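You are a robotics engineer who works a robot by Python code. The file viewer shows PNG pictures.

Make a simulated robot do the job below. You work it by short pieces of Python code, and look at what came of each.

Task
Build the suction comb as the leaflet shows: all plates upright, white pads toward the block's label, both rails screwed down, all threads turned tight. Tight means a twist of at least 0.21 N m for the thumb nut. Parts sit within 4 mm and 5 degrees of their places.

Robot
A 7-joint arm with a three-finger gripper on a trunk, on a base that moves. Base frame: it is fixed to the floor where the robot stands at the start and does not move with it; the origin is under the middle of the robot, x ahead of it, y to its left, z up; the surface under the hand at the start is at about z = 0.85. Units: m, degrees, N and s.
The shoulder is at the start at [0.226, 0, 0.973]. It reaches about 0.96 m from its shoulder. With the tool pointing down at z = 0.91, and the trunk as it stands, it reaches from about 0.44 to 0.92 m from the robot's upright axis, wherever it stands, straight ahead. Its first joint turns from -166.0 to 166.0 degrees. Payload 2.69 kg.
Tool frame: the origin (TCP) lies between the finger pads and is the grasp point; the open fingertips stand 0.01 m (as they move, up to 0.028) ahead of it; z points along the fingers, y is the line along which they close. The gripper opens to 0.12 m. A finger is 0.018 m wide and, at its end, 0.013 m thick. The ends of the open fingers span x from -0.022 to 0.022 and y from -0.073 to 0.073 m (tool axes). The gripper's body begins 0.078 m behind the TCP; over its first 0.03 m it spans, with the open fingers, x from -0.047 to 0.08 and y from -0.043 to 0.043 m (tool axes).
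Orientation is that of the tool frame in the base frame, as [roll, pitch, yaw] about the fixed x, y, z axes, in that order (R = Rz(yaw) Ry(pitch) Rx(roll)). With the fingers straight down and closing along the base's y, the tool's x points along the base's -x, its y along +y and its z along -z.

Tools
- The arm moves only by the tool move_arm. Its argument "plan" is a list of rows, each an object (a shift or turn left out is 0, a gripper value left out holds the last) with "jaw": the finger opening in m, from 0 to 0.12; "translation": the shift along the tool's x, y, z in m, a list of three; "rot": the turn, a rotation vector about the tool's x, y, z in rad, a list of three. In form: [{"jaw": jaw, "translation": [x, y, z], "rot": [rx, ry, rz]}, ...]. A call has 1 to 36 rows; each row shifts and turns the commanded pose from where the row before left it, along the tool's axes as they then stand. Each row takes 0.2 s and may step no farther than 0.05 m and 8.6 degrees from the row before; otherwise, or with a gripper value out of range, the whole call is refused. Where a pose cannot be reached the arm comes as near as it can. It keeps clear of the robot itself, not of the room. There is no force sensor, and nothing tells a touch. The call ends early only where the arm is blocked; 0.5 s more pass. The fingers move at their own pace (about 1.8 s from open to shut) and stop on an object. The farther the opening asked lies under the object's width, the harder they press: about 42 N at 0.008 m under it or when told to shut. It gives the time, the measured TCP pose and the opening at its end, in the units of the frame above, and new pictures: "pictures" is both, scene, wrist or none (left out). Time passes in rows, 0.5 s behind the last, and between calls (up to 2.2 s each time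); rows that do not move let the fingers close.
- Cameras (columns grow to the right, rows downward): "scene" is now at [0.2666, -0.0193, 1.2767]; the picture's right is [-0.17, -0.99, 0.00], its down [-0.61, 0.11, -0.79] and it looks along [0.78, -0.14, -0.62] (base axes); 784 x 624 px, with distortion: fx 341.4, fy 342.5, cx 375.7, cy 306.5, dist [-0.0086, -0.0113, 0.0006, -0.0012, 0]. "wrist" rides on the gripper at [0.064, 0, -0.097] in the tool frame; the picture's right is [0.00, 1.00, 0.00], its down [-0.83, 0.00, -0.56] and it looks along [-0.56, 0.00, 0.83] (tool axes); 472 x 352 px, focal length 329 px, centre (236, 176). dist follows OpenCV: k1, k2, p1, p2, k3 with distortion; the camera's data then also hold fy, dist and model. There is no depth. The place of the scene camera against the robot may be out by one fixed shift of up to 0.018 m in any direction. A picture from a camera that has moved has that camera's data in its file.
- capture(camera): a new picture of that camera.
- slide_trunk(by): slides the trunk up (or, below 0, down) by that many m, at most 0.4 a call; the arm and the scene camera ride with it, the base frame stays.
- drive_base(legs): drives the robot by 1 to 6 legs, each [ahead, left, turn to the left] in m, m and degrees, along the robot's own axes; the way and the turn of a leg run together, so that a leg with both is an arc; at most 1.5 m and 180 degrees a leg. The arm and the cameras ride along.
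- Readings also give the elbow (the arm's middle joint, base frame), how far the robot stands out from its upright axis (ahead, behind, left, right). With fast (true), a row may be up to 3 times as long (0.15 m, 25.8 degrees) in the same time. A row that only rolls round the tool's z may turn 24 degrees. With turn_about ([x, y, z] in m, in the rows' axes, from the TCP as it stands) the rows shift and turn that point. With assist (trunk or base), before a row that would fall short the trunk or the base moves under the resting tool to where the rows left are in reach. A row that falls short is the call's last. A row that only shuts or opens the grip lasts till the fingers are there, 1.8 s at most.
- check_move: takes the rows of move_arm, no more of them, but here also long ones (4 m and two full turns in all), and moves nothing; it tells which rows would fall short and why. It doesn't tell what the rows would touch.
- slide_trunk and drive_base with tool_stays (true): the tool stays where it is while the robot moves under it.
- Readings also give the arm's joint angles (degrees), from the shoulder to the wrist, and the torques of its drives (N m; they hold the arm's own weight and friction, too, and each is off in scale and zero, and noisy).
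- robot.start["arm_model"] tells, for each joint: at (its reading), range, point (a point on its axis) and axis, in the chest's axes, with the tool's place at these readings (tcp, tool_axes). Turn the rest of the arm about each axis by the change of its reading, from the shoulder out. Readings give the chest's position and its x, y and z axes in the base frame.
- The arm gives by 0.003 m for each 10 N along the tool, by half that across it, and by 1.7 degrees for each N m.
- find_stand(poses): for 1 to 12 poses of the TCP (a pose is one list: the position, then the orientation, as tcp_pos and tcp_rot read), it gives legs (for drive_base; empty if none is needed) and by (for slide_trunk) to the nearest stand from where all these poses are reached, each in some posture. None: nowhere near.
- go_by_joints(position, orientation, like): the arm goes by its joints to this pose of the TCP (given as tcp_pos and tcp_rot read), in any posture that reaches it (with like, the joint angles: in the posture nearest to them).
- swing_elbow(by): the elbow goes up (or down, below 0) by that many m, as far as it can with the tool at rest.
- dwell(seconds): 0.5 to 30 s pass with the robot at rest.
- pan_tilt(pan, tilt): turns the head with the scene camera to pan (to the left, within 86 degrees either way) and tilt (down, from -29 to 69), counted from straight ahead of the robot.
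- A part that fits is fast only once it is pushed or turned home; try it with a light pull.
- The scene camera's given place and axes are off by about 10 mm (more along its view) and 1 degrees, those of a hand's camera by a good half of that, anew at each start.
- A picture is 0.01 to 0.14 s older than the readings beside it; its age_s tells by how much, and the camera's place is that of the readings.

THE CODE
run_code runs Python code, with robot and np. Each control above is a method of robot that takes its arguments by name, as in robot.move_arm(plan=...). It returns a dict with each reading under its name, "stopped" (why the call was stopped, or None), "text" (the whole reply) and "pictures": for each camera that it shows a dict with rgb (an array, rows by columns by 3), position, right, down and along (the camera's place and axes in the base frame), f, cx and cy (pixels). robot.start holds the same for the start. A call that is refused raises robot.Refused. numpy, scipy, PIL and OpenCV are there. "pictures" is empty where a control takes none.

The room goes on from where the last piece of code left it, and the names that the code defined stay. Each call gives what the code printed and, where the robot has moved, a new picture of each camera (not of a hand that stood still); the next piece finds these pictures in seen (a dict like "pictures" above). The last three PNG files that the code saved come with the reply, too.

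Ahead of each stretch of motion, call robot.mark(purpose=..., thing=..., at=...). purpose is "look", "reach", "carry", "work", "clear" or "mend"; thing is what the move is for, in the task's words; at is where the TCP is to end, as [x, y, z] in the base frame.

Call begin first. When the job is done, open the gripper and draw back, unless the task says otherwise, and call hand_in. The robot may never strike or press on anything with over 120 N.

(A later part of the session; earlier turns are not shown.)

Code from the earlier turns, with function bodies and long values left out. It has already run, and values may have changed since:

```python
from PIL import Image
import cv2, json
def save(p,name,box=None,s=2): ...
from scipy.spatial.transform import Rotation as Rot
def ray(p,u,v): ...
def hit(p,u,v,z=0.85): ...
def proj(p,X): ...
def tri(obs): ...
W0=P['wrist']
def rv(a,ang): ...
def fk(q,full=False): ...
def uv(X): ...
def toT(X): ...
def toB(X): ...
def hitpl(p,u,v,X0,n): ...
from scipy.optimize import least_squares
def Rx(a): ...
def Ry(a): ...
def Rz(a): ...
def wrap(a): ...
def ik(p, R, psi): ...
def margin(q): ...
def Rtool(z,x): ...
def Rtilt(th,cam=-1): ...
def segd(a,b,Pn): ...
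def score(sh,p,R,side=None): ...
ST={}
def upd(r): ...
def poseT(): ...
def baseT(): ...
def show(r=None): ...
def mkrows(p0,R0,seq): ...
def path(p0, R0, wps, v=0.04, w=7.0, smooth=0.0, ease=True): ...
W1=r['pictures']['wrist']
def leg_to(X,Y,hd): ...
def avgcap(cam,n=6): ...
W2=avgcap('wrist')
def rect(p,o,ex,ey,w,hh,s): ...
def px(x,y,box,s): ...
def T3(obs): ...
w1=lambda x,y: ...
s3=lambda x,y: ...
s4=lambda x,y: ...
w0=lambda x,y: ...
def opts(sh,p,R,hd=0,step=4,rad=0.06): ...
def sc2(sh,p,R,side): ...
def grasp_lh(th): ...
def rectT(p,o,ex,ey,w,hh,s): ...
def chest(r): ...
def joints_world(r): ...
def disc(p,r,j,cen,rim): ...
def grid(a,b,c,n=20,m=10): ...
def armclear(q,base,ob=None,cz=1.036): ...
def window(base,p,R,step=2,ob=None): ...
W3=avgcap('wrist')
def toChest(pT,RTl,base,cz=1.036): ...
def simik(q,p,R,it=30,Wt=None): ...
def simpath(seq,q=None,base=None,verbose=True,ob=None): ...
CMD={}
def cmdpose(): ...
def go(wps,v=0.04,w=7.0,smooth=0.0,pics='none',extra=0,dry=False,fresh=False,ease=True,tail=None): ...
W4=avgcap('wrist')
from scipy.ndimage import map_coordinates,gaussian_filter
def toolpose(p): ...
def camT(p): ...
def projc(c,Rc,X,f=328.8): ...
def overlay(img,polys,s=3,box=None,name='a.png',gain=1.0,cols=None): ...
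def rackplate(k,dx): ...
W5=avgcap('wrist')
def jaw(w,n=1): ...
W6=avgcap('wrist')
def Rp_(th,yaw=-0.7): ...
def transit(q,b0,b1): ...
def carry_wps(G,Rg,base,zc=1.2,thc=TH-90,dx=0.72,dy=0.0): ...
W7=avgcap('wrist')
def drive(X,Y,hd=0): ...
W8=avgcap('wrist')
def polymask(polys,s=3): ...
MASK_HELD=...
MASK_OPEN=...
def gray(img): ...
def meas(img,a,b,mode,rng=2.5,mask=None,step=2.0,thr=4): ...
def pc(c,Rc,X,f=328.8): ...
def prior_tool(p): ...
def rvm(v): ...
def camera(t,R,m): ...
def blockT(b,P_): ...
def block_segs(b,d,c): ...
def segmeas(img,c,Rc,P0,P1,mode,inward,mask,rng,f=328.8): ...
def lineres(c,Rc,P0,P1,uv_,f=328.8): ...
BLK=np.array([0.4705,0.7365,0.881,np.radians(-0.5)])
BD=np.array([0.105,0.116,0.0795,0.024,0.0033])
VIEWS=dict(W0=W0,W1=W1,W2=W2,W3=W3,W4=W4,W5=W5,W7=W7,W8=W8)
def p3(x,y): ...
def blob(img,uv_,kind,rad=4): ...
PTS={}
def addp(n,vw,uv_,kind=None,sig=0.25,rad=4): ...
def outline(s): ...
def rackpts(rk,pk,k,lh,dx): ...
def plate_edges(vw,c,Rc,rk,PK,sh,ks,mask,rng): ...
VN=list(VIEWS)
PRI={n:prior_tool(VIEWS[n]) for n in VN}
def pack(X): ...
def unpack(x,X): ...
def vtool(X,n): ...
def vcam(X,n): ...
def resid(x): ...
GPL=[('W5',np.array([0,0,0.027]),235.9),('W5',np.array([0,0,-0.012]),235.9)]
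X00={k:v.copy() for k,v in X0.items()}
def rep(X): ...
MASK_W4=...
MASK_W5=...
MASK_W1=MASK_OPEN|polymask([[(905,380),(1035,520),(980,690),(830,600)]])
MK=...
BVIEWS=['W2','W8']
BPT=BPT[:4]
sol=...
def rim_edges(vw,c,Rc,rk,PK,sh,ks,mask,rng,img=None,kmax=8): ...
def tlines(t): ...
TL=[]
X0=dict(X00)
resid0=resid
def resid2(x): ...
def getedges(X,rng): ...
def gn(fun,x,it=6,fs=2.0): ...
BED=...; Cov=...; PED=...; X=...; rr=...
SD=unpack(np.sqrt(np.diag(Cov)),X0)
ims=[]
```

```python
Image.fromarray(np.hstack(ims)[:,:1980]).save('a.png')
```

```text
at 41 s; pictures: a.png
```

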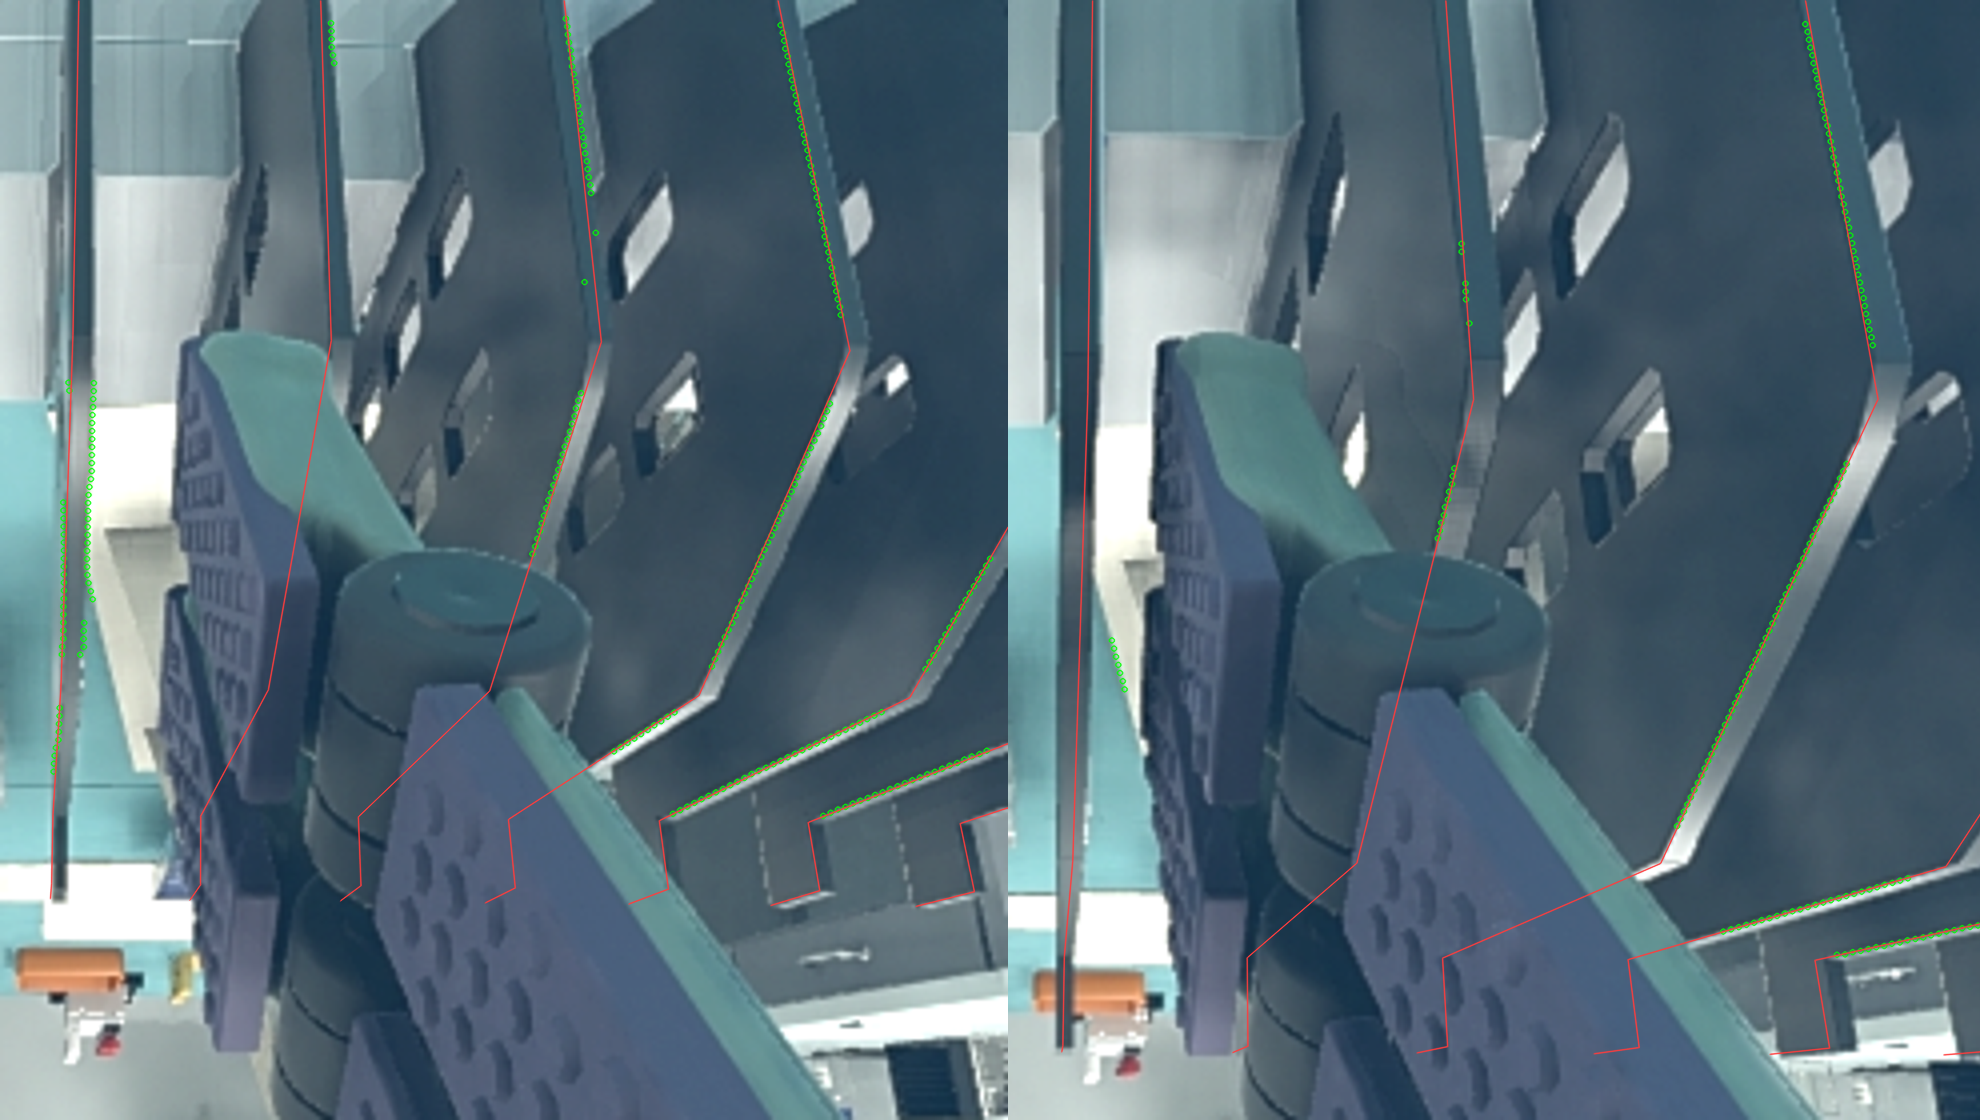

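```python
def rim_edges(vw,c,Rc,rk,PK,sh,ks,mask,rng,img=None,kmax=8):
    img=VIEWS[vw]['rgb'] if img is None else img;o=outline(sh);res=[]
    for k in ks:
        m=np.zeros((352,472),np.uint8)
        for j in range(k+1,kmax+1):
            for dx in (-.0015,.0015): cv2.fillPoly(m,[pc(c,Rc,rackpts(rk,PK[j-1],j,o,dx)).round().astype(np.int32)],1)
        other=cv2.dilate(m,np.ones((7,7),np.uint8))>0
        for i in (3,4,5):
            a,b_=o[i],o[i+1];d=(b_-a)/np.linalg.norm(b_-a);a2,b2=a+d*0.005,b_-d*0.005
            def em(dx,right_brighter,thr,msk):
                A_,B_=pc(c,Rc,rackpts(rk,PK[k-1],k,[a2,b2],dx));e=B_-A_;n=np.array([-e[1],e[0]])
                u_=meas(img,A_,B_,'+' if (n[0]>0)==right_brighter else '-',rng,msk,thr=thr)
                if len(u_)>2: res.append((vw,k,i,dx,u_))
            if k==kmax:
                if i in (3,4): em(0.0015,False,12,mask)
            elif i==5 and k>=kmax-2: em(-0.0015,True,18,other|mask)
            else: em(0.0015,True,5,other|mask)
    return res
P8=[('W4',719.5,5,1),('W4',705.5,1,1),('W5',713,5,1),('W5',702,1,1)]
def resid3(x):
    X=unpack(x,X0);o=outline(X['sh']);r=[resid2(x)]
    for vw,col,i,_ in P8: r.append([(pc(*vcam(X,vw),rackpts(X['rk'],X['pk'][7],8,o[i],0))[0,0]-p3(col,0)[0])/0.3])
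    for vw,row in (('W4',676),('W5',786)): r.append([(pc(*vcam(X,vw),rackpts(X['rk'],X['pk'][7],8,o[1],0))[0,1]-p3(0,row)[1])/0.3])
    return np.concatenate(r)
X['v']=X['v']*0;X['pk']=X['pk']*0
for rng,fs in ((3,30),(3,6),(2,3),(2,2)):
    BED,PED=getedges(X,rng);x,Cov,rr=gn(resid3,pack(X),3,fs);X=unpack(x,X0)
rep(X);print(np.sum(np.log1p((rr/2)**2))*2,len(rr),X['t'],np.degrees(X['t'][1]));print((X['pk']*[1000,1000,57.3]).T.round(2));SD=unpack(np.sqrt(np.diag(Cov)),X0);print('sd',SD['m']*[1e3,1e3,1e3,57,57,57],SD['b'],SD['d'],SD['sh']);print(rr[-6:])
ims=[]
for vw in ('W4','W5'):
    c,Rc=vcam(X,vw);pl_=[[u] for e in PED if e[0]==vw for u in e[4]];n0=len(pl_)
    pl_+=[pc(c,Rc,rackpts(X['rk'],X['pk'][k-1],k,outline(X['sh'])[1:7],0.0015)) for k in range(2,9)]
    ims.append(overlay(VIEWS[vw]['rgb'],pl_,4,(225,0,472,280),None,1.7,[(0,255,0)]*n0+[(255,60,60)]*8))
Image.fromarray(np.hstack(ims)).save('a.png')
```

```text
mount mm [-1.2353 -0.9944  5.357 ] deg [-0.2331 -0.1639 -0.4371]
blk [0.4714 0.7378 0.8826] -0.37014952130508016 [0.105  0.1151 0.0787 0.024  0.0032]
rack [0.3388 0.4007 0.9341] -0.843370391906003 0.032126565891752876 [0.1497 0.0192 0.1019 0.0774 0.0627 0.0346]
W0 [ 0.2 -0.1 -0.3] [-0.01  0.03 -0.03]
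W1 [-0.2  0.1  0.2] [ 0.02 -0.08 -0.02]
W2 [-0.2  0.6  0.1] [ 0.01 -0.    0.01]
W3 [ 0.1 -0.3  0.1] [-0.01  0.01 -0.01]
W4 [ 0.4  0.3 -0.7] [ 0.09  0.12 -0.1 ]
W5 [ 0.2 -0.3  1. ] [-0.05 -0.04  0.  ]
W7 [-0.4  0.1 -0.2] [0.03 0.05 0.06]
W8 [-0.2 -0.4 -0. ] [-0.08  0.12  0.01]
{'r2m': [0.5164, 0.2129, 0.8646], 'r2b': [0.5148, 0.2915, 0.8664], 'r2a': [0.516, 0.1332, 0.8644], 'l4': [0.39, -0.0379, 0.9451], 'l3': [0.3904, -0.0018, 0.9452], 'l2': [0.3909, 0.0343, 0.9454], 'nA': [0.5488, 0.504, 0.8723], 'nB': [0.5663, 0.399, 0.8712]}
119.98625323746523 3098 [ 0.851  -0.0138  0.0278  0.6421  0.93  ] -0.7882315113390221
[[ 0.02  0.02 -0.04  0.04 -0.03  0.1  -0.38  0.22]
 [ 0.12 -0.17  0.26  0.09 -0.02  0.02 -0.36  0.01]
 [-0.03 -0.11 -0.   -0.04 -0.02 -0.13  0.01 -0.12]]
sd [0.6311 0.1725 0.8418 0.0536 0.0647 0.0805] [0.0007 0.0007 0.0009 0.0016] [0.0002 0.0003 0.0002 0.0001 0.0001] [0.0004 0.0002 0.0005 0.0004 0.0003 0.0003]
[-1.8827 -1.8191 -0.1704 -0.9605 -0.4462  3.0686]
at 41 s; pictures: a.png
```

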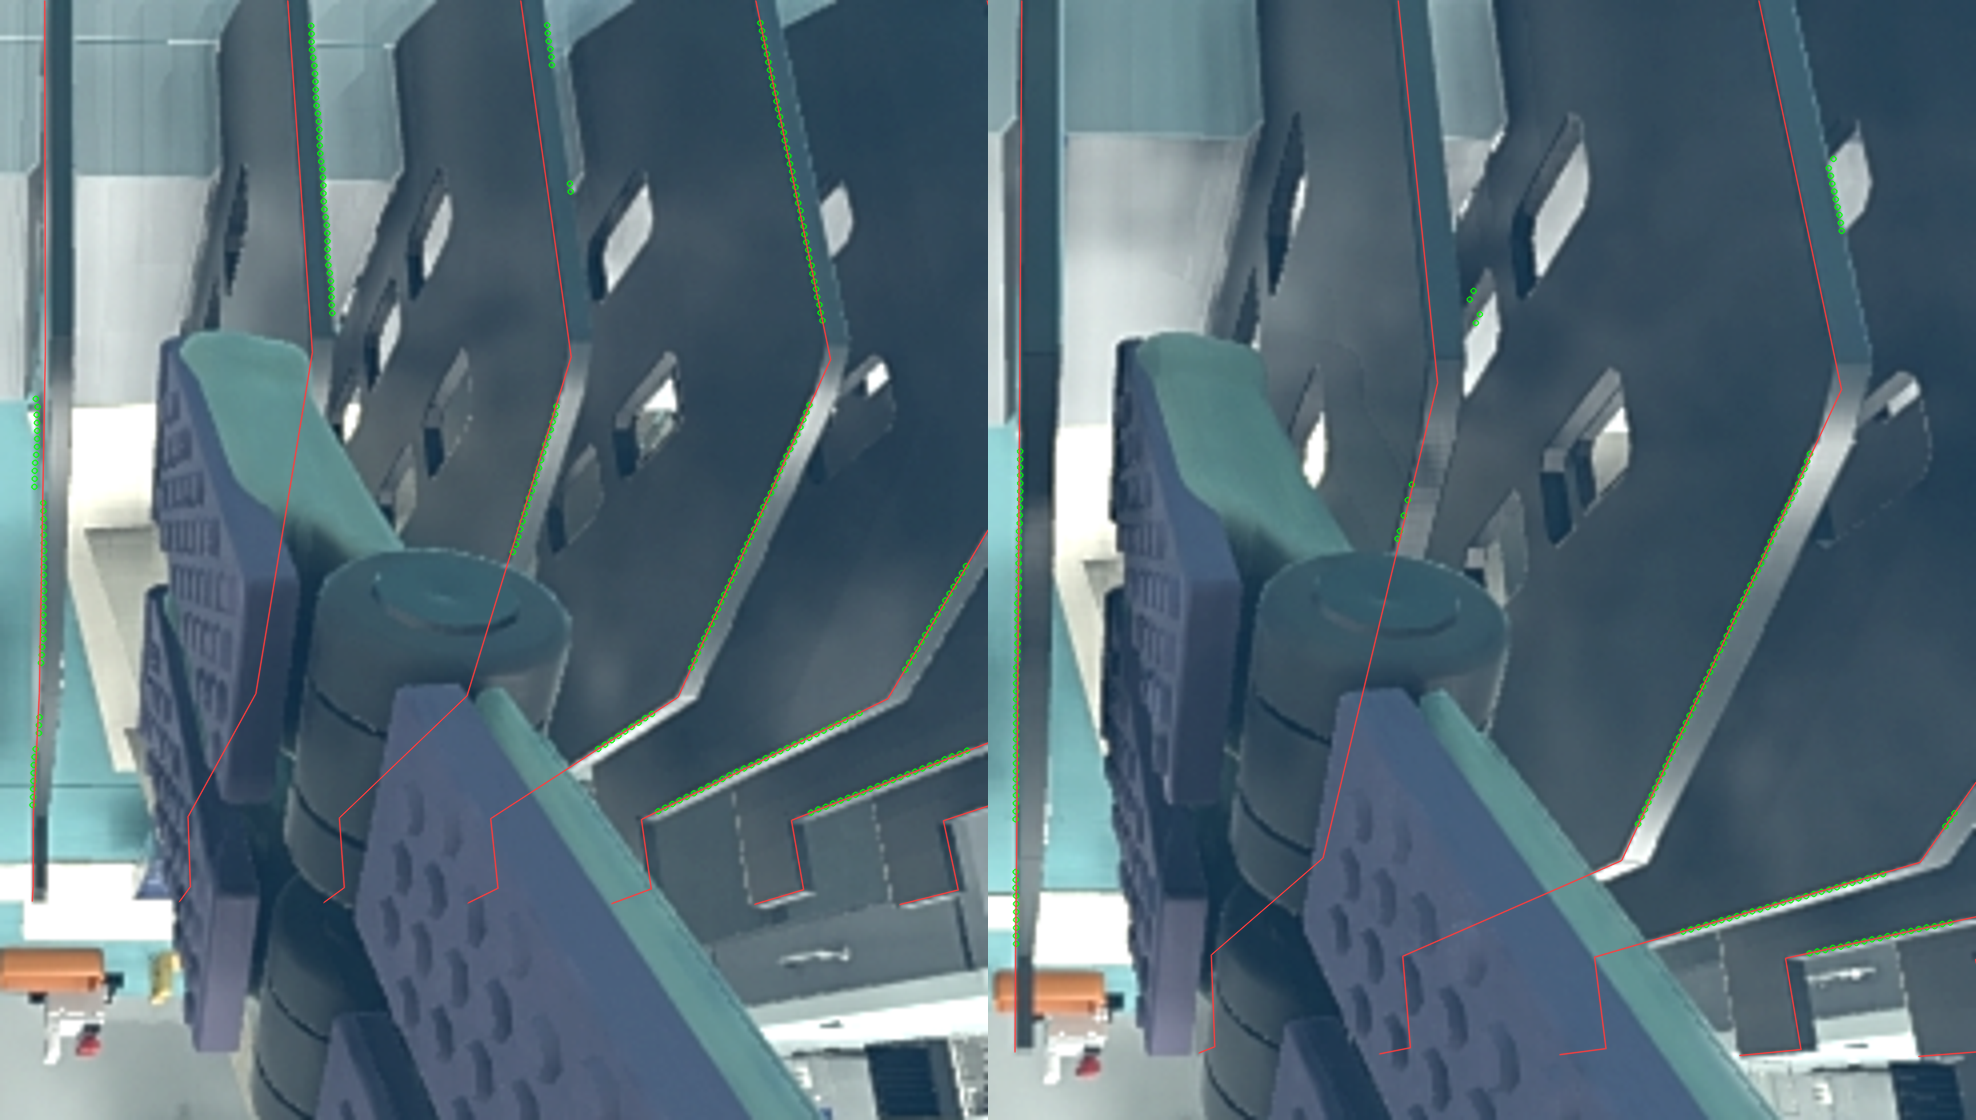

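```python
MNT=X['m'].copy();BLK=X['b'].copy();BD=X['d'].copy();SH=X['sh'].copy();RK=X['rk'].copy();PK=X['pk'].copy();OL=outline(SH)
CAMt,CAMR=camera(np.zeros(3),np.eye(3),MNT)
# plate frame: x = thickness (away from label), y = l, z = h ; origin foot centre
def rackpose(k):
    return rackpts(RK,PK[k-1],k,[0,0],0)[0],Rz(RK[3])@np.array([[1,0,0],[0,0,-1],[0,1,0.]])
def inhand_from(tool,k):
    o,Rq=rackpose(k);t,R=tool;return R.T@(o-t),R.T@Rq
IH0=inhand_from(vtool(X,'W5'),8);print(IH0, 'TCP in plate',-IH0[1].T@IH0[0])
def platepts(ih,lh,dx):
    lh=np.atleast_2d(lh);return np.c_[np.full(len(lh),dx),lh]@ih[1].T+ih[0]
def rowedge(img,c0,c1,r0,r1):
    g=gaussian_filter(img[r0-2:r1+3,c0:c1+1].astype(float).mean(1),(0.5,0));d=np.linalg.norm(g[2:]-g[:-2],axis=1);d[0]=d[-1]=0;i=d.argmax();y0,y1,y2=d[i-1:i+2]
    return r0-1+i+0.5*(y0-y2)/(y0-2*y1+y2),y1
def held(p,ih,verbose=True):
    img=p['rgb']
    def mk(x):
        piv=ih[0]+ih[1]@[0,0.045,0.12];D=ih[1]@rvm(x[3:])@ih[1].T;return piv+D@(ih[0]-piv)+ih[1]@x[:3],D@ih[1]
    x=np.zeros(6)
    for rng in (4,2):
        E=[]
        for a,b_,sides in (((0.030,SH[0]),(-0.02,SH[0]),(1,)),((SH[4]+0.001,SH[1]),(SH[3],SH[1]),(1,-1))):
            for s in sides:
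                A_,B_=pc(CAMt,CAMR,platepts(mk(x),[a,b_],s*0.0015))
                u_=meas(img,A_,B_,'any',rng if len(sides)==1 else 2.2,None,step=1.0,thr=8)
                if len(u_)>2: E.append((a,b_,s,u_))
        col=int(round(pc(CAMt,CAMR,platepts(mk(x),[SH[3],SH[1]],0))[0,0]));rt=pc(CAMt,CAMR,platepts(mk(x),[SH[3],0],0))[0,1]
        rtab,c1=rowedge(img,col-1,col+1,int(rt)-6,int(rt)+7);rtip,c2=rowedge(img,233,238,78,98)
        def f(x):
            I=mk(x);r=[x/[0.002,0.001,0.001,0.008,0.015,0.015]]
            for a,b_,s,u_ in E:
                P_=platepts(I,[a,b_],s*0.0015);r.append(lineres(CAMt,CAMR,P_[0],P_[1],u_)/(0.12*np.sqrt(len(u_)/2)))
            r.append([(pc(CAMt,CAMR,platepts(I,[SH[3],0],0))[0,1]-rtab)/0.5,(pc(CAMt,CAMR,platepts(I,[TIPL,SH[0]],0))[0,1]-rtip)/0.7])
            return np.concatenate(r)
        x,C_,rr=gn(f,x,4,4)
    if verbose: print('held: d mm',(x[:3]*1000).round(2),'deg',np.degrees(x[3:]).round(2),'rows',round(rtab,1),round(rtip,1),'res',rr[-2:].round(1),'n',[len(e[3]) for e in E],'rms',[np.sqrt(np.mean(lineres(CAMt,CAMR,*platepts(mk(x),e[:2],e[2]*0.0015),e[3])**2)).round(2) for e in E])
    return mk(x)
TIPL=0.0325
print(pc(CAMt,CAMR,platepts(IH0,[[TIPL,SH[0]],[SH[3],0],[SH[4],SH[1]]],0)))
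for p_ in (W6,W7,W8): IH=held(p_,IH0)
PLACED=[]
def slotpose(k,dz=0.0):
    return blockT(BLK,[(k-4.5)*BD[3],0,dz])[0],Rz(BLK[3])
def placed_mask(c,Rc):
    m=np.zeros((352,472),np.uint8)
    for k in PLACED:
        P_=np.vstack([platepts(slotpose(k,-0.02),OL,s) for s in (-0.003,0.003)]);P_=P_[(P_-c)@Rc[:,2]>0.02]
        cv2.fillPoly(m,[cv2.convexHull(np.clip(pc(c,Rc,P_),-5000,5000).astype(np.int32))],1)
    return cv2.dilate(m,np.ones((5,5),np.uint8))>0
def locate(p,mask=MASK_HELD,name='a.png',ih=None,box=None,sp=0.003):
    t0,R0=prior_tool(p);img=p['rgb'];x=np.zeros(6)
    tl=lambda x:(t0+x[:3],rvm(x[3:])@R0)
    for rng,fs in ((4,10),(2.5,4),(1.5,2)):
        c,Rc=camera(*tl(x),MNT);mk=mask|placed_mask(c,Rc);E=[]
        for s in block_segs(BLK,BD,c):
            P_=blockT(BLK,s[:2])
            if s[2]=='in' and abs((Rz(BLK[3]).T@(c-BLK[:3]))[0]-s[0][0])<0.012: continue
            u_=segmeas(img,c,Rc,P_[0],P_[1],s[2],np.array([s[3],0,0.]),mk,rng,)
            if len(u_)>1: E.append((P_,u_))
        def f(x):
            c,Rc=camera(*tl(x),MNT);return np.concatenate([x[:3]/sp,x[3:]/0.002]+[lineres(c,Rc,P_[0],P_[1],u_)/(0.25*np.sqrt(max(1,len(u_)/4))) for P_,u_ in E])
        x,C_,rr=gn(f,x,3,fs)
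    c,Rc=camera(*tl(x),MNT);rs=np.concatenate([lineres(c,Rc,P_[0],P_[1],u_) for P_,u_ in E])
    print('locate: d mm',(x[:3]*1000).round(2),'deg',np.degrees(x[3:]).round(2),'n',len(rs),'med px',np.median(np.abs(rs)).round(2),'sd mm',(np.sqrt(np.diag(C_))[:3]*1000).round(2))
    if name:
        pl_=[[u] for e in E for u in e[1][::2]];n0=len(pl_);pl_+=[pc(c,Rc,blockT(BLK,s[:2])) for s in block_segs(BLK,BD,c)];n1=len(pl_)-n0
        if ih is not None: pl_+=[pc(CAMt,CAMR,platepts(ih,[[-SH[3],0],[SH[3],0]],s)) for s in (-.0015,.0015)]
        overlay(img,pl_,3,box,name,1.2,[(0,255,0)]*n0+[(255,60,60)]*n1+[(255,255,0)]*2)
    return tl(x)
def rel(tool,ih,k,verbose=True):
    t,R=tool;o,Rs=slotpose(k);f_=lambda lh:(platepts(ih,lh,0)@R.T+t-o)@Rs
    e=f_([[SH[3],0],[-SH[3],0],[0,0]]);rv_=np.degrees(Rot.from_matrix(Rs.T@R@ih[1]).as_rotvec())
    if verbose: print('foot near',(e[0]*1000).round(1),'far',(e[1]*1000).round(1),'centre',(e[2]*1000).round(1),'rot',rv_.round(2))
    return e,rv_
def tool_for(k,dz,ih,Rcur=None):
    o,Rs=slotpose(k,dz);R=Rs@ih[1].T if Rcur is None else Rcur;return o-R@ih[0],R
TOOL=locate(W8,ih=IH);print(TOOL[0],tool_for(8,0.03,IH))
```

```text
(array([-0.0697, -0.0005,  0.1261]), array([[ 0.005 , -0.6188,  0.7855],
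       [-1.    , -0.0021,  0.0047],
       [-0.0013, -0.7855, -0.6188]])) TCP in plate [0.     0.0559 0.1328]
[[237.0715  88.8433]
 [233.1556 262.5863]
 [233.4718 238.0554]]
held: d mm [ 1.21 -0.47  0.24] deg [-0.03  1.25 -1.51] rows 261.8 87.1 res [0.1 0. ] n [71, 19, 18] rms [np.float64(0.77), np.float64(0.17), np.float64(0.57)]
held: d mm [0.5  0.31 0.59] deg [0.08 0.17 0.04] rows 263.3 88.6 res [-0.  -0.1] n [77, 19, 19] rms [np.float64(0.09), np.float64(0.26), np.float64(0.27)]
held: d mm [ 0.38 -0.16  0.44] deg [0.19 0.12 0.11] rows 262.9 87.3 res [-0.1  0.1] n [75, 19, 19] rms [np.float64(0.49), np.float64(0.16), np.float64(0.06)]
locate: d mm [-0.11 -0.48  0.03] deg [-0.07  0.13  0.02] n 568 med px 0.13 sd mm [0.62 0.58 0.45]
[0.395  0.8673 1.207 ] (array([0.5554, 0.7933, 1.0449]), array([[-0.0018, -1.    , -0.0066],
       [-0.6163,  0.0063, -0.7875],
       [ 0.7875,  0.0027, -0.6163]]))
at 41 s; pictures: a.png
```

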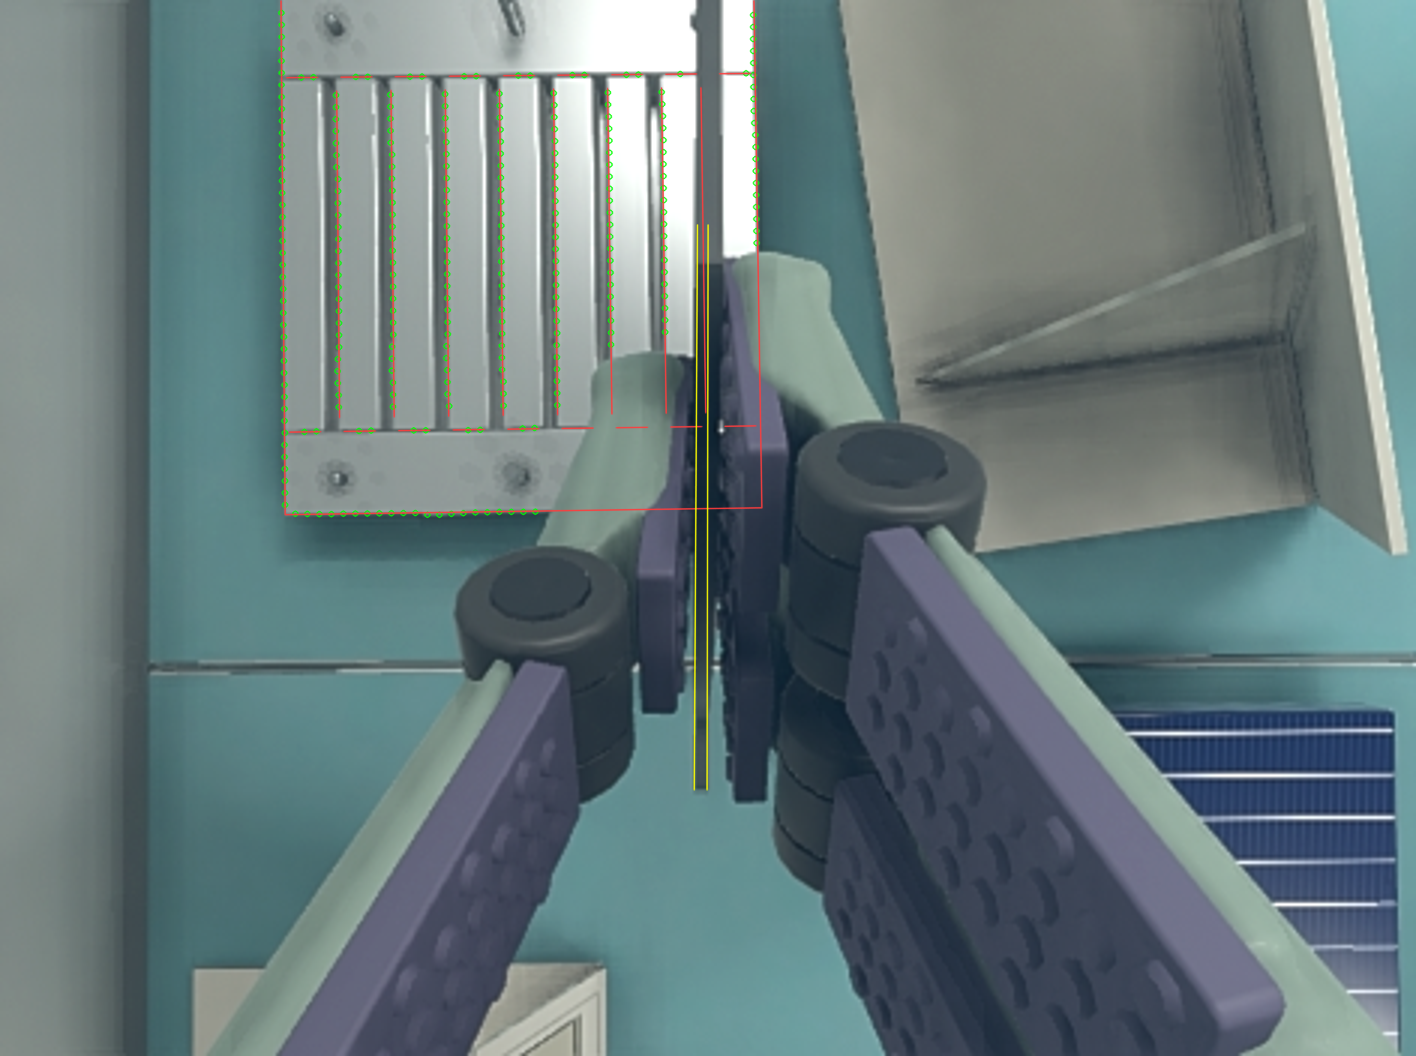

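```python
def hitT(c,Rc,u,v,z):
    d=Rc@[(u-235.5)/328.8,(v-175.5)/328.8,1];return c+d*(z-c[2])/d[2]
c,Rc=camera(*TOOL,MNT);print('leaflet2 edge',hitT(c,Rc,*p3(195,968),0.851),hitT(c,Rc,*p3(605,963),0.851),'leaflet1 foot',hitT(c,Rc,*p3(975,551),0.851),hitT(c,Rc,*p3(842,0),0.851),'top',hitT(c,Rc,*p3(1392,551),1.117))
CMD['p'],CMD['R']=TOOL
pH,RH=tool_for(8,0.012,IH)
go([(pH+[-0.01,0.005,0.06],RH),(pH,RH)],v=0.03,smooth=0.8)
W9=avgcap('wrist');IH=held(W9,IH);TOOL=locate(W9,ih=IH);rel(TOOL,IH,8)
print((TOOL[0]-CMD['p'])*1000)
```

```text
leaflet2 edge [0.6351 1.0626 0.851 ] [0.4434 1.0653 0.851 ] leaflet1 foot [0.2638 0.8753 0.851 ] [0.321  0.6101 0.851 ] top [0.2529 0.8734 1.117 ]
t 43.2 stop None | p [0.5552 0.7954 1.029 ] z [-0.006 -0.786 -0.618] y [-1.     0.009 -0.002] w 0.0031 
 q [-33.8, 94.4, 68.8, 42.7, 51.3, 95.4, 72.1] tq [-0.25, 25.06, -7.82, 2.18, -1.48, -0.34, -0.07] elb [0.21  0.99  1.072] base [-0.3315  0.8162  0.4301] chest z 1.0335
 err mm [-0.3  2.   2.1] deg [ 0.15 -0.28 -0.15] simq [-34.  94.  70.  43.  50.  95.  72.] rows 10 []
held: d mm [-0.07  0.59  1.05] deg [0.42 0.17 0.28] rows 265.1 86.7 res [-0.2  0. ] n [75, 18, 6] rms [np.float64(0.19), np.float64(0.39), np.float64(1.69)]
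locate: d mm [-1.52 -0.51 -0.24] deg [-0.15  0.03 -0.04] n 709 med px 0.14 sd mm [0.16 0.19 0.19]
foot near [-0.5 79.8 15.1] far [ -0.1 -75.   13.9] centre [-0.3  2.4 14.5] rot [ 0.45 -0.12  0.16]
[-0.618   0.8685  1.7778]
at 43 s; pictures: scene, wrist, a.png
```

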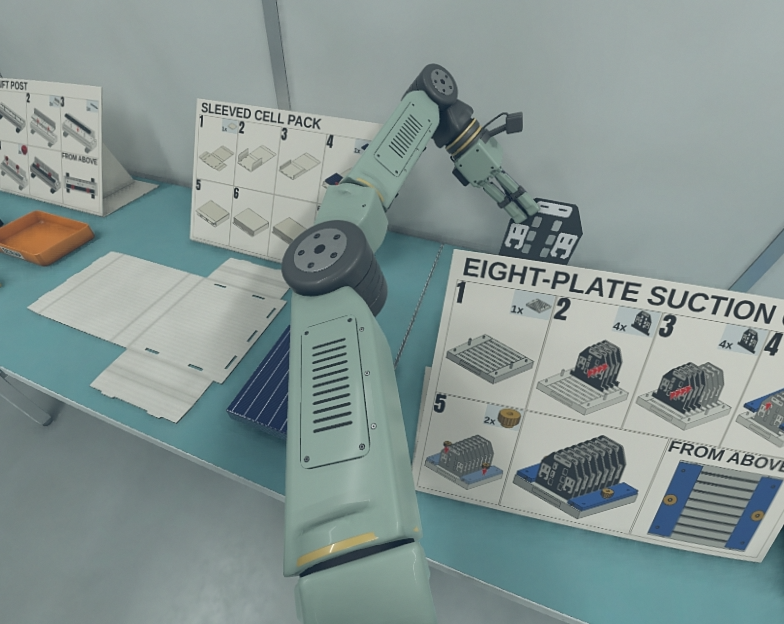

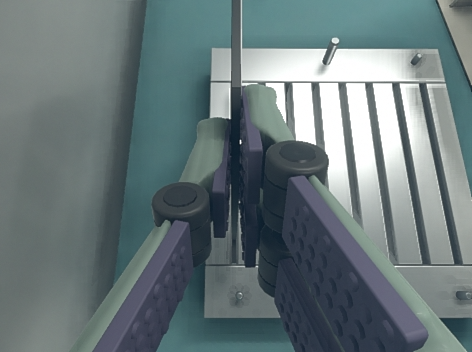

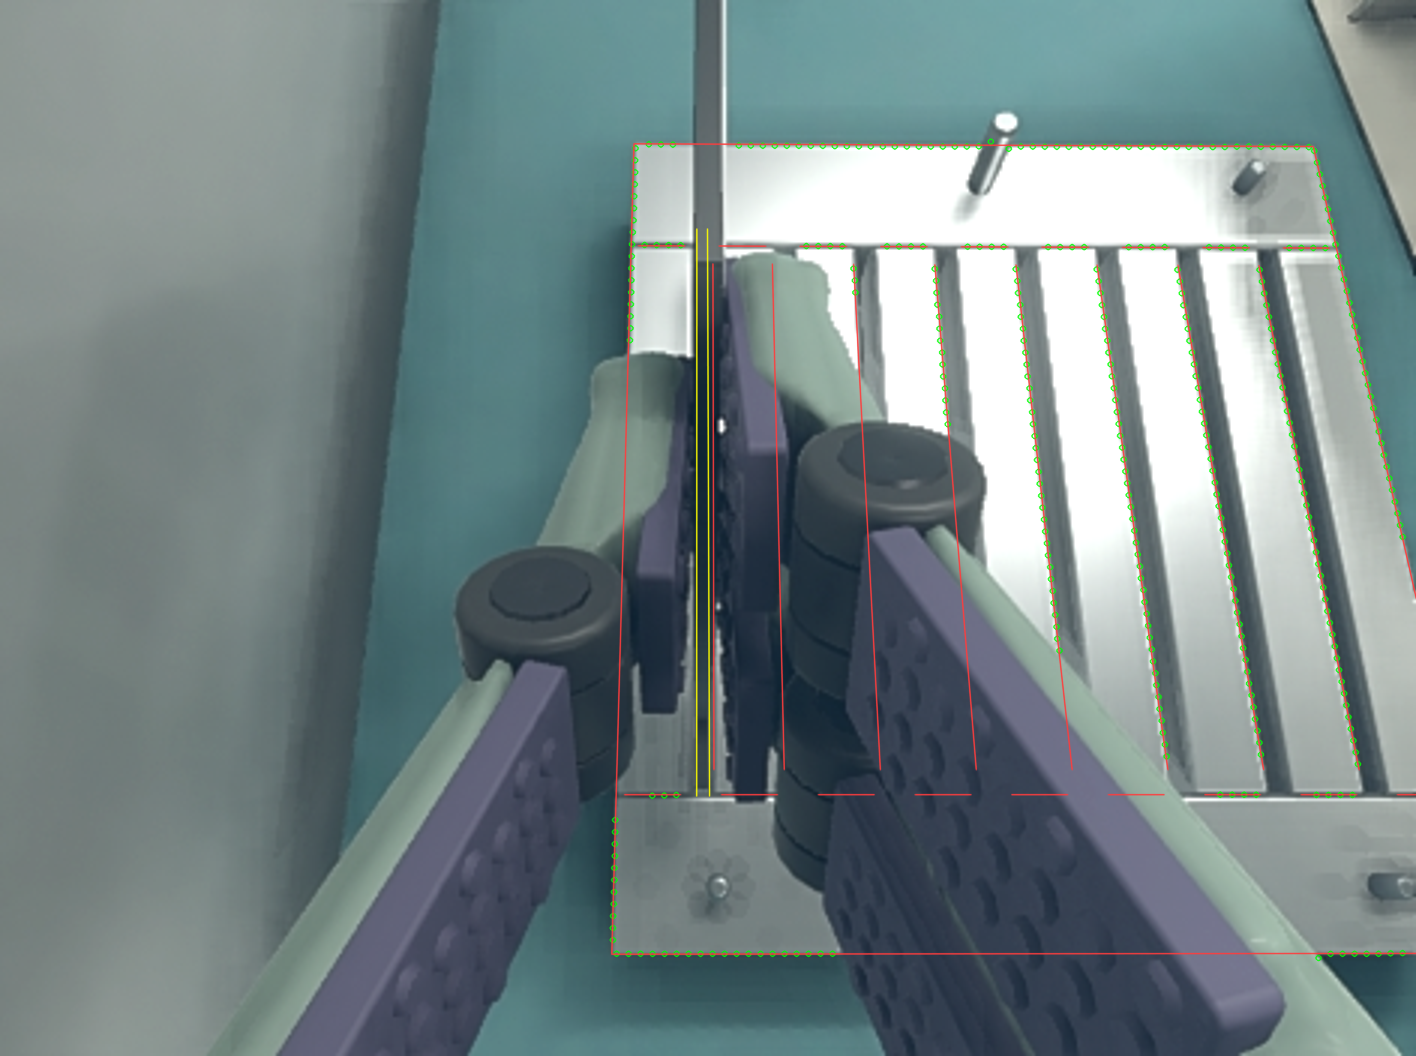

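```python
def addview(n,p,mask,tool=None):
    global X,X0
    VIEWS[n]=p;VN.append(n);PRI[n]=prior_tool(p);MK[n]=mask;BVIEWS.append(n)
    v=np.zeros(6) if tool is None else np.r_[tool[0]-PRI[n][0],Rot.from_matrix(tool[1]@PRI[n][1].T).as_rotvec()]
    X['v']=np.vstack([X['v'],v]);X0['v']=np.zeros_like(X['v'])
def refit():
    global X,BED,PED,MNT,BLK,BD,SH,RK,PK,OL,CAMt,CAMR
    for rng,fs in ((2,3),(2,2)):
        BED,PED=getedges(X,rng);x,Cov,rr=gn(resid3,pack(X),3,fs);X=unpack(x,X0)
    rep(X);MNT=X['m'].copy();BLK=X['b'].copy();BD=X['d'].copy();SH=X['sh'].copy();RK=X['rk'].copy();PK=X['pk'].copy();OL=outline(SH);CAMt,CAMR=camera(np.zeros(3),np.eye(3),MNT)
addview('W9',W9,MASK_HELD,TOOL);refit()
IH0=inhand_from(vtool(X,'W5'),8);print(-IH0[1].T@IH0[0])
IHa=held(W7,IH0);IH=held(W8,IH0)
TOOL=locate(W9,name=None);rel(TOOL,IHa,8);rel(TOOL,IH,8);rel(TOOL,IH0,8)
a=overlay(W9['rgb'],[],12,(205,215,265,305),None,1.5);b_=overlay(W8['rgb'],[],12,(205,215,265,305),None,1.5)
Image.fromarray(np.hstack([a,b_])).save('a.png')
```

```text
mount mm [-1.6974 -0.9952  4.903 ] deg [-0.2505 -0.0985 -0.4206]
blk [0.472  0.7382 0.8823] -0.38755504181314604 [0.1051 0.1152 0.0789 0.024  0.0034]
rack [0.3389 0.4009 0.9345] -0.8748592582953739 0.032126306988357445 [0.1498 0.0192 0.102  0.0773 0.0626 0.0348]
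W0 [ 0.2 -0.1 -0.2] [-0.    0.02 -0.02]
W1 [-0.1  0.2  0.2] [ 0.03 -0.12 -0.  ]
W2 [-0.1  0.8  0.2] [ 0.01 -0.01  0.01]
W3 [ 0.1 -0.2  0. ] [-0.01  0.01 -0.01]
W4 [ 0.6  0.2 -0.6] [ 0.04  0.05 -0.07]
W5 [ 0.3 -0.4  0.6] [ 0.    0.01 -0.05]
W7 [-0.3  0.  -0.1] [0.05 0.04 0.07]
W8 [ 0.  -0.1  0.1] [-0.07  0.09  0.03]
W9 [-0.7 -0.3 -0.2] [-0.17  0.04 -0.03]
{'r2m': [0.5165, 0.2131, 0.8647], 'r2b': [0.5148, 0.2916, 0.8665], 'r2a': [0.5162, 0.1334, 0.8642], 'l4': [0.3901, -0.0378, 0.9452], 'l3': [0.3905, -0.0016, 0.9453], 'l2': [0.391, 0.0345, 0.9455], 'nA': [0.5492, 0.5042, 0.8721], 'nB': [0.567, 0.3994, 0.8712]}
[0.0001 0.0551 0.1332]
held: d mm [0.53 0.09 0.77] deg [ 0.12  0.15 -0.02] rows 263.3 88.6 res [-0.  0.] n [77, 19, 19] rms [np.float64(0.1), np.float64(0.26), np.float64(0.27)]
held: d mm [ 0.41 -0.39  0.62] deg [0.22 0.09 0.05] rows 262.9 87.3 res [-0.1  0.2] n [76, 19, 19] rms [np.float64(0.48), np.float64(0.16), np.float64(0.06)]
locate: d mm [-0.66 -0.28 -0.29] deg [-0.18  0.05 -0.03] n 706 med px 0.1 sd mm [0.16 0.2  0.19]
foot near [ 0.3 78.7 13.9] far [ -0.2 -75.8  14.3] centre [ 0.   1.5 14.1] rot [-0.13 -0.22 -0.18]
foot near [ 0.2 78.5 13.8] far [ -0.1 -76.1  13.9] centre [ 0.1  1.2 13.9] rot [-0.03 -0.28 -0.1 ]
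foot near [ 0.  78.4 13.1] far [ -0.4 -76.2  13.7] centre [-0.2  1.1 13.4] rot [-0.25 -0.36 -0.16]
at 43 s; pictures: a.png
```

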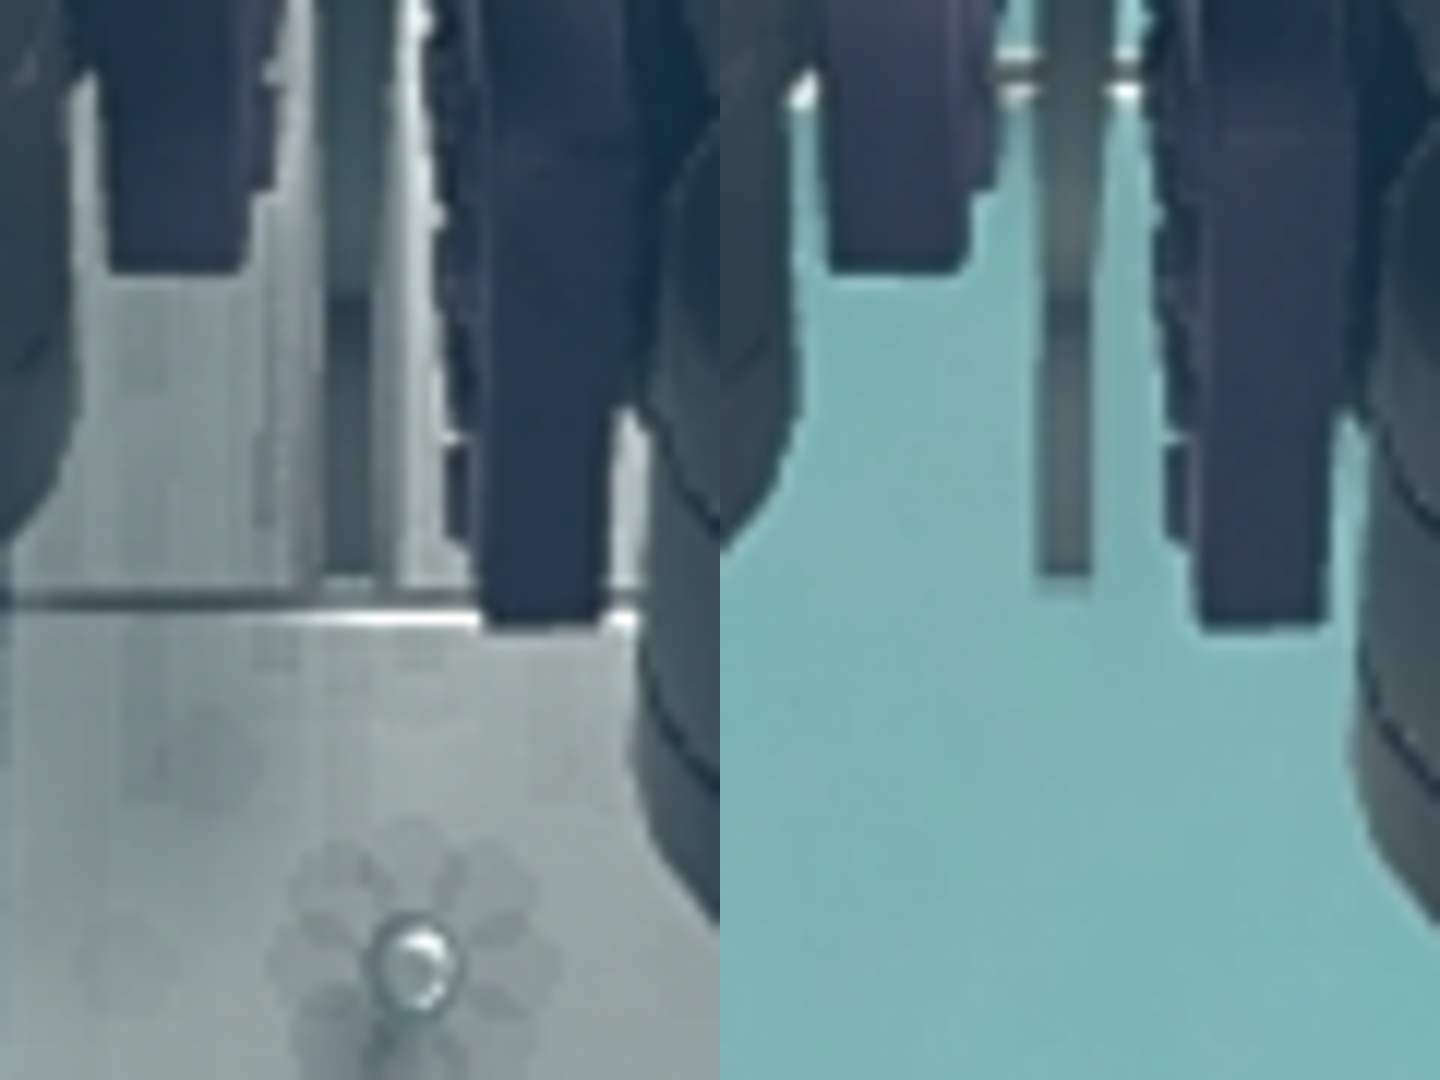

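```python
def force(r1,r0):
    q=np.array(r1['joint angles']);p,R,pts,axs=fk(q,True);J=np.vstack([np.cross(axs,p-pts).T,axs.T])
    dt=np.array(r1['joint torques'])-np.array(r0['joint torques']);F=-np.linalg.lstsq(J[:3].T,dt,rcond=None)[0];return Rz(np.radians(baseT()[2]))@F
e,_=rel(TOOL,IH,8)
Rs=Rz(BLK[3]);p1=CMD['p']-Rs@[e[2][0],e[2][1],0]
r0=ST['r']
go([(p1+[0,0,-0.008],CMD['R']),(p1+[0,0,-e[2][2]-0.008],CMD['R'])],v=0.007,ease=False)
print(force(ST['r'],r0))
Wt=avgcap('wrist');TOOL=locate(Wt,ih=IH);rel(TOOL,IH,8);print((TOOL[0]-CMD['p'])*1000)
overlay(Wt['rgb'],[],12,(205,215,265,305),'b.png',1.5);
```

```text
foot near [ 0.2 78.5 13.8] far [ -0.1 -76.1  13.9] centre [ 0.1  1.2 13.9] rot [-0.03 -0.28 -0.1 ]
t 44.3 stop None | p [0.5568 0.7936 1.0055] z [-0.003 -0.786 -0.618] y [-1.     0.005 -0.001] w 0.0031 
 q [-34.7, 92.2, 69.4, 45.2, 52.1, 93.5, 72.5] tq [-0.02, 24.47, -8.35, 2.16, -1.49, -0.35, -0.02] elb [0.207 0.995 1.06 ] base [-0.3315  0.8162  0.4301] chest z 1.0335
 err mm [1.5 1.5 0.4] deg [ 0.15 -0.22  0.07] simq [-34.  92.  70.  45.  52.  93.  72.] rows 4 []
[-0.2698  0.3835  0.2547]
locate: d mm [-1.47 -0.18  0.49] deg [-0.18  0.05 -0.06] n 750 med px 0.12 sd mm [0.12 0.15 0.15]
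foot near [ 0.5 76.4 -8.8] far [  0.4 -78.2  -8.6] centre [ 0.4 -0.9 -8.7] rot [-0.09 -0.25 -0.01]
[0.6457 0.313  0.9806]
at 44 s; pictures: scene, wrist, a.png, b.png
```

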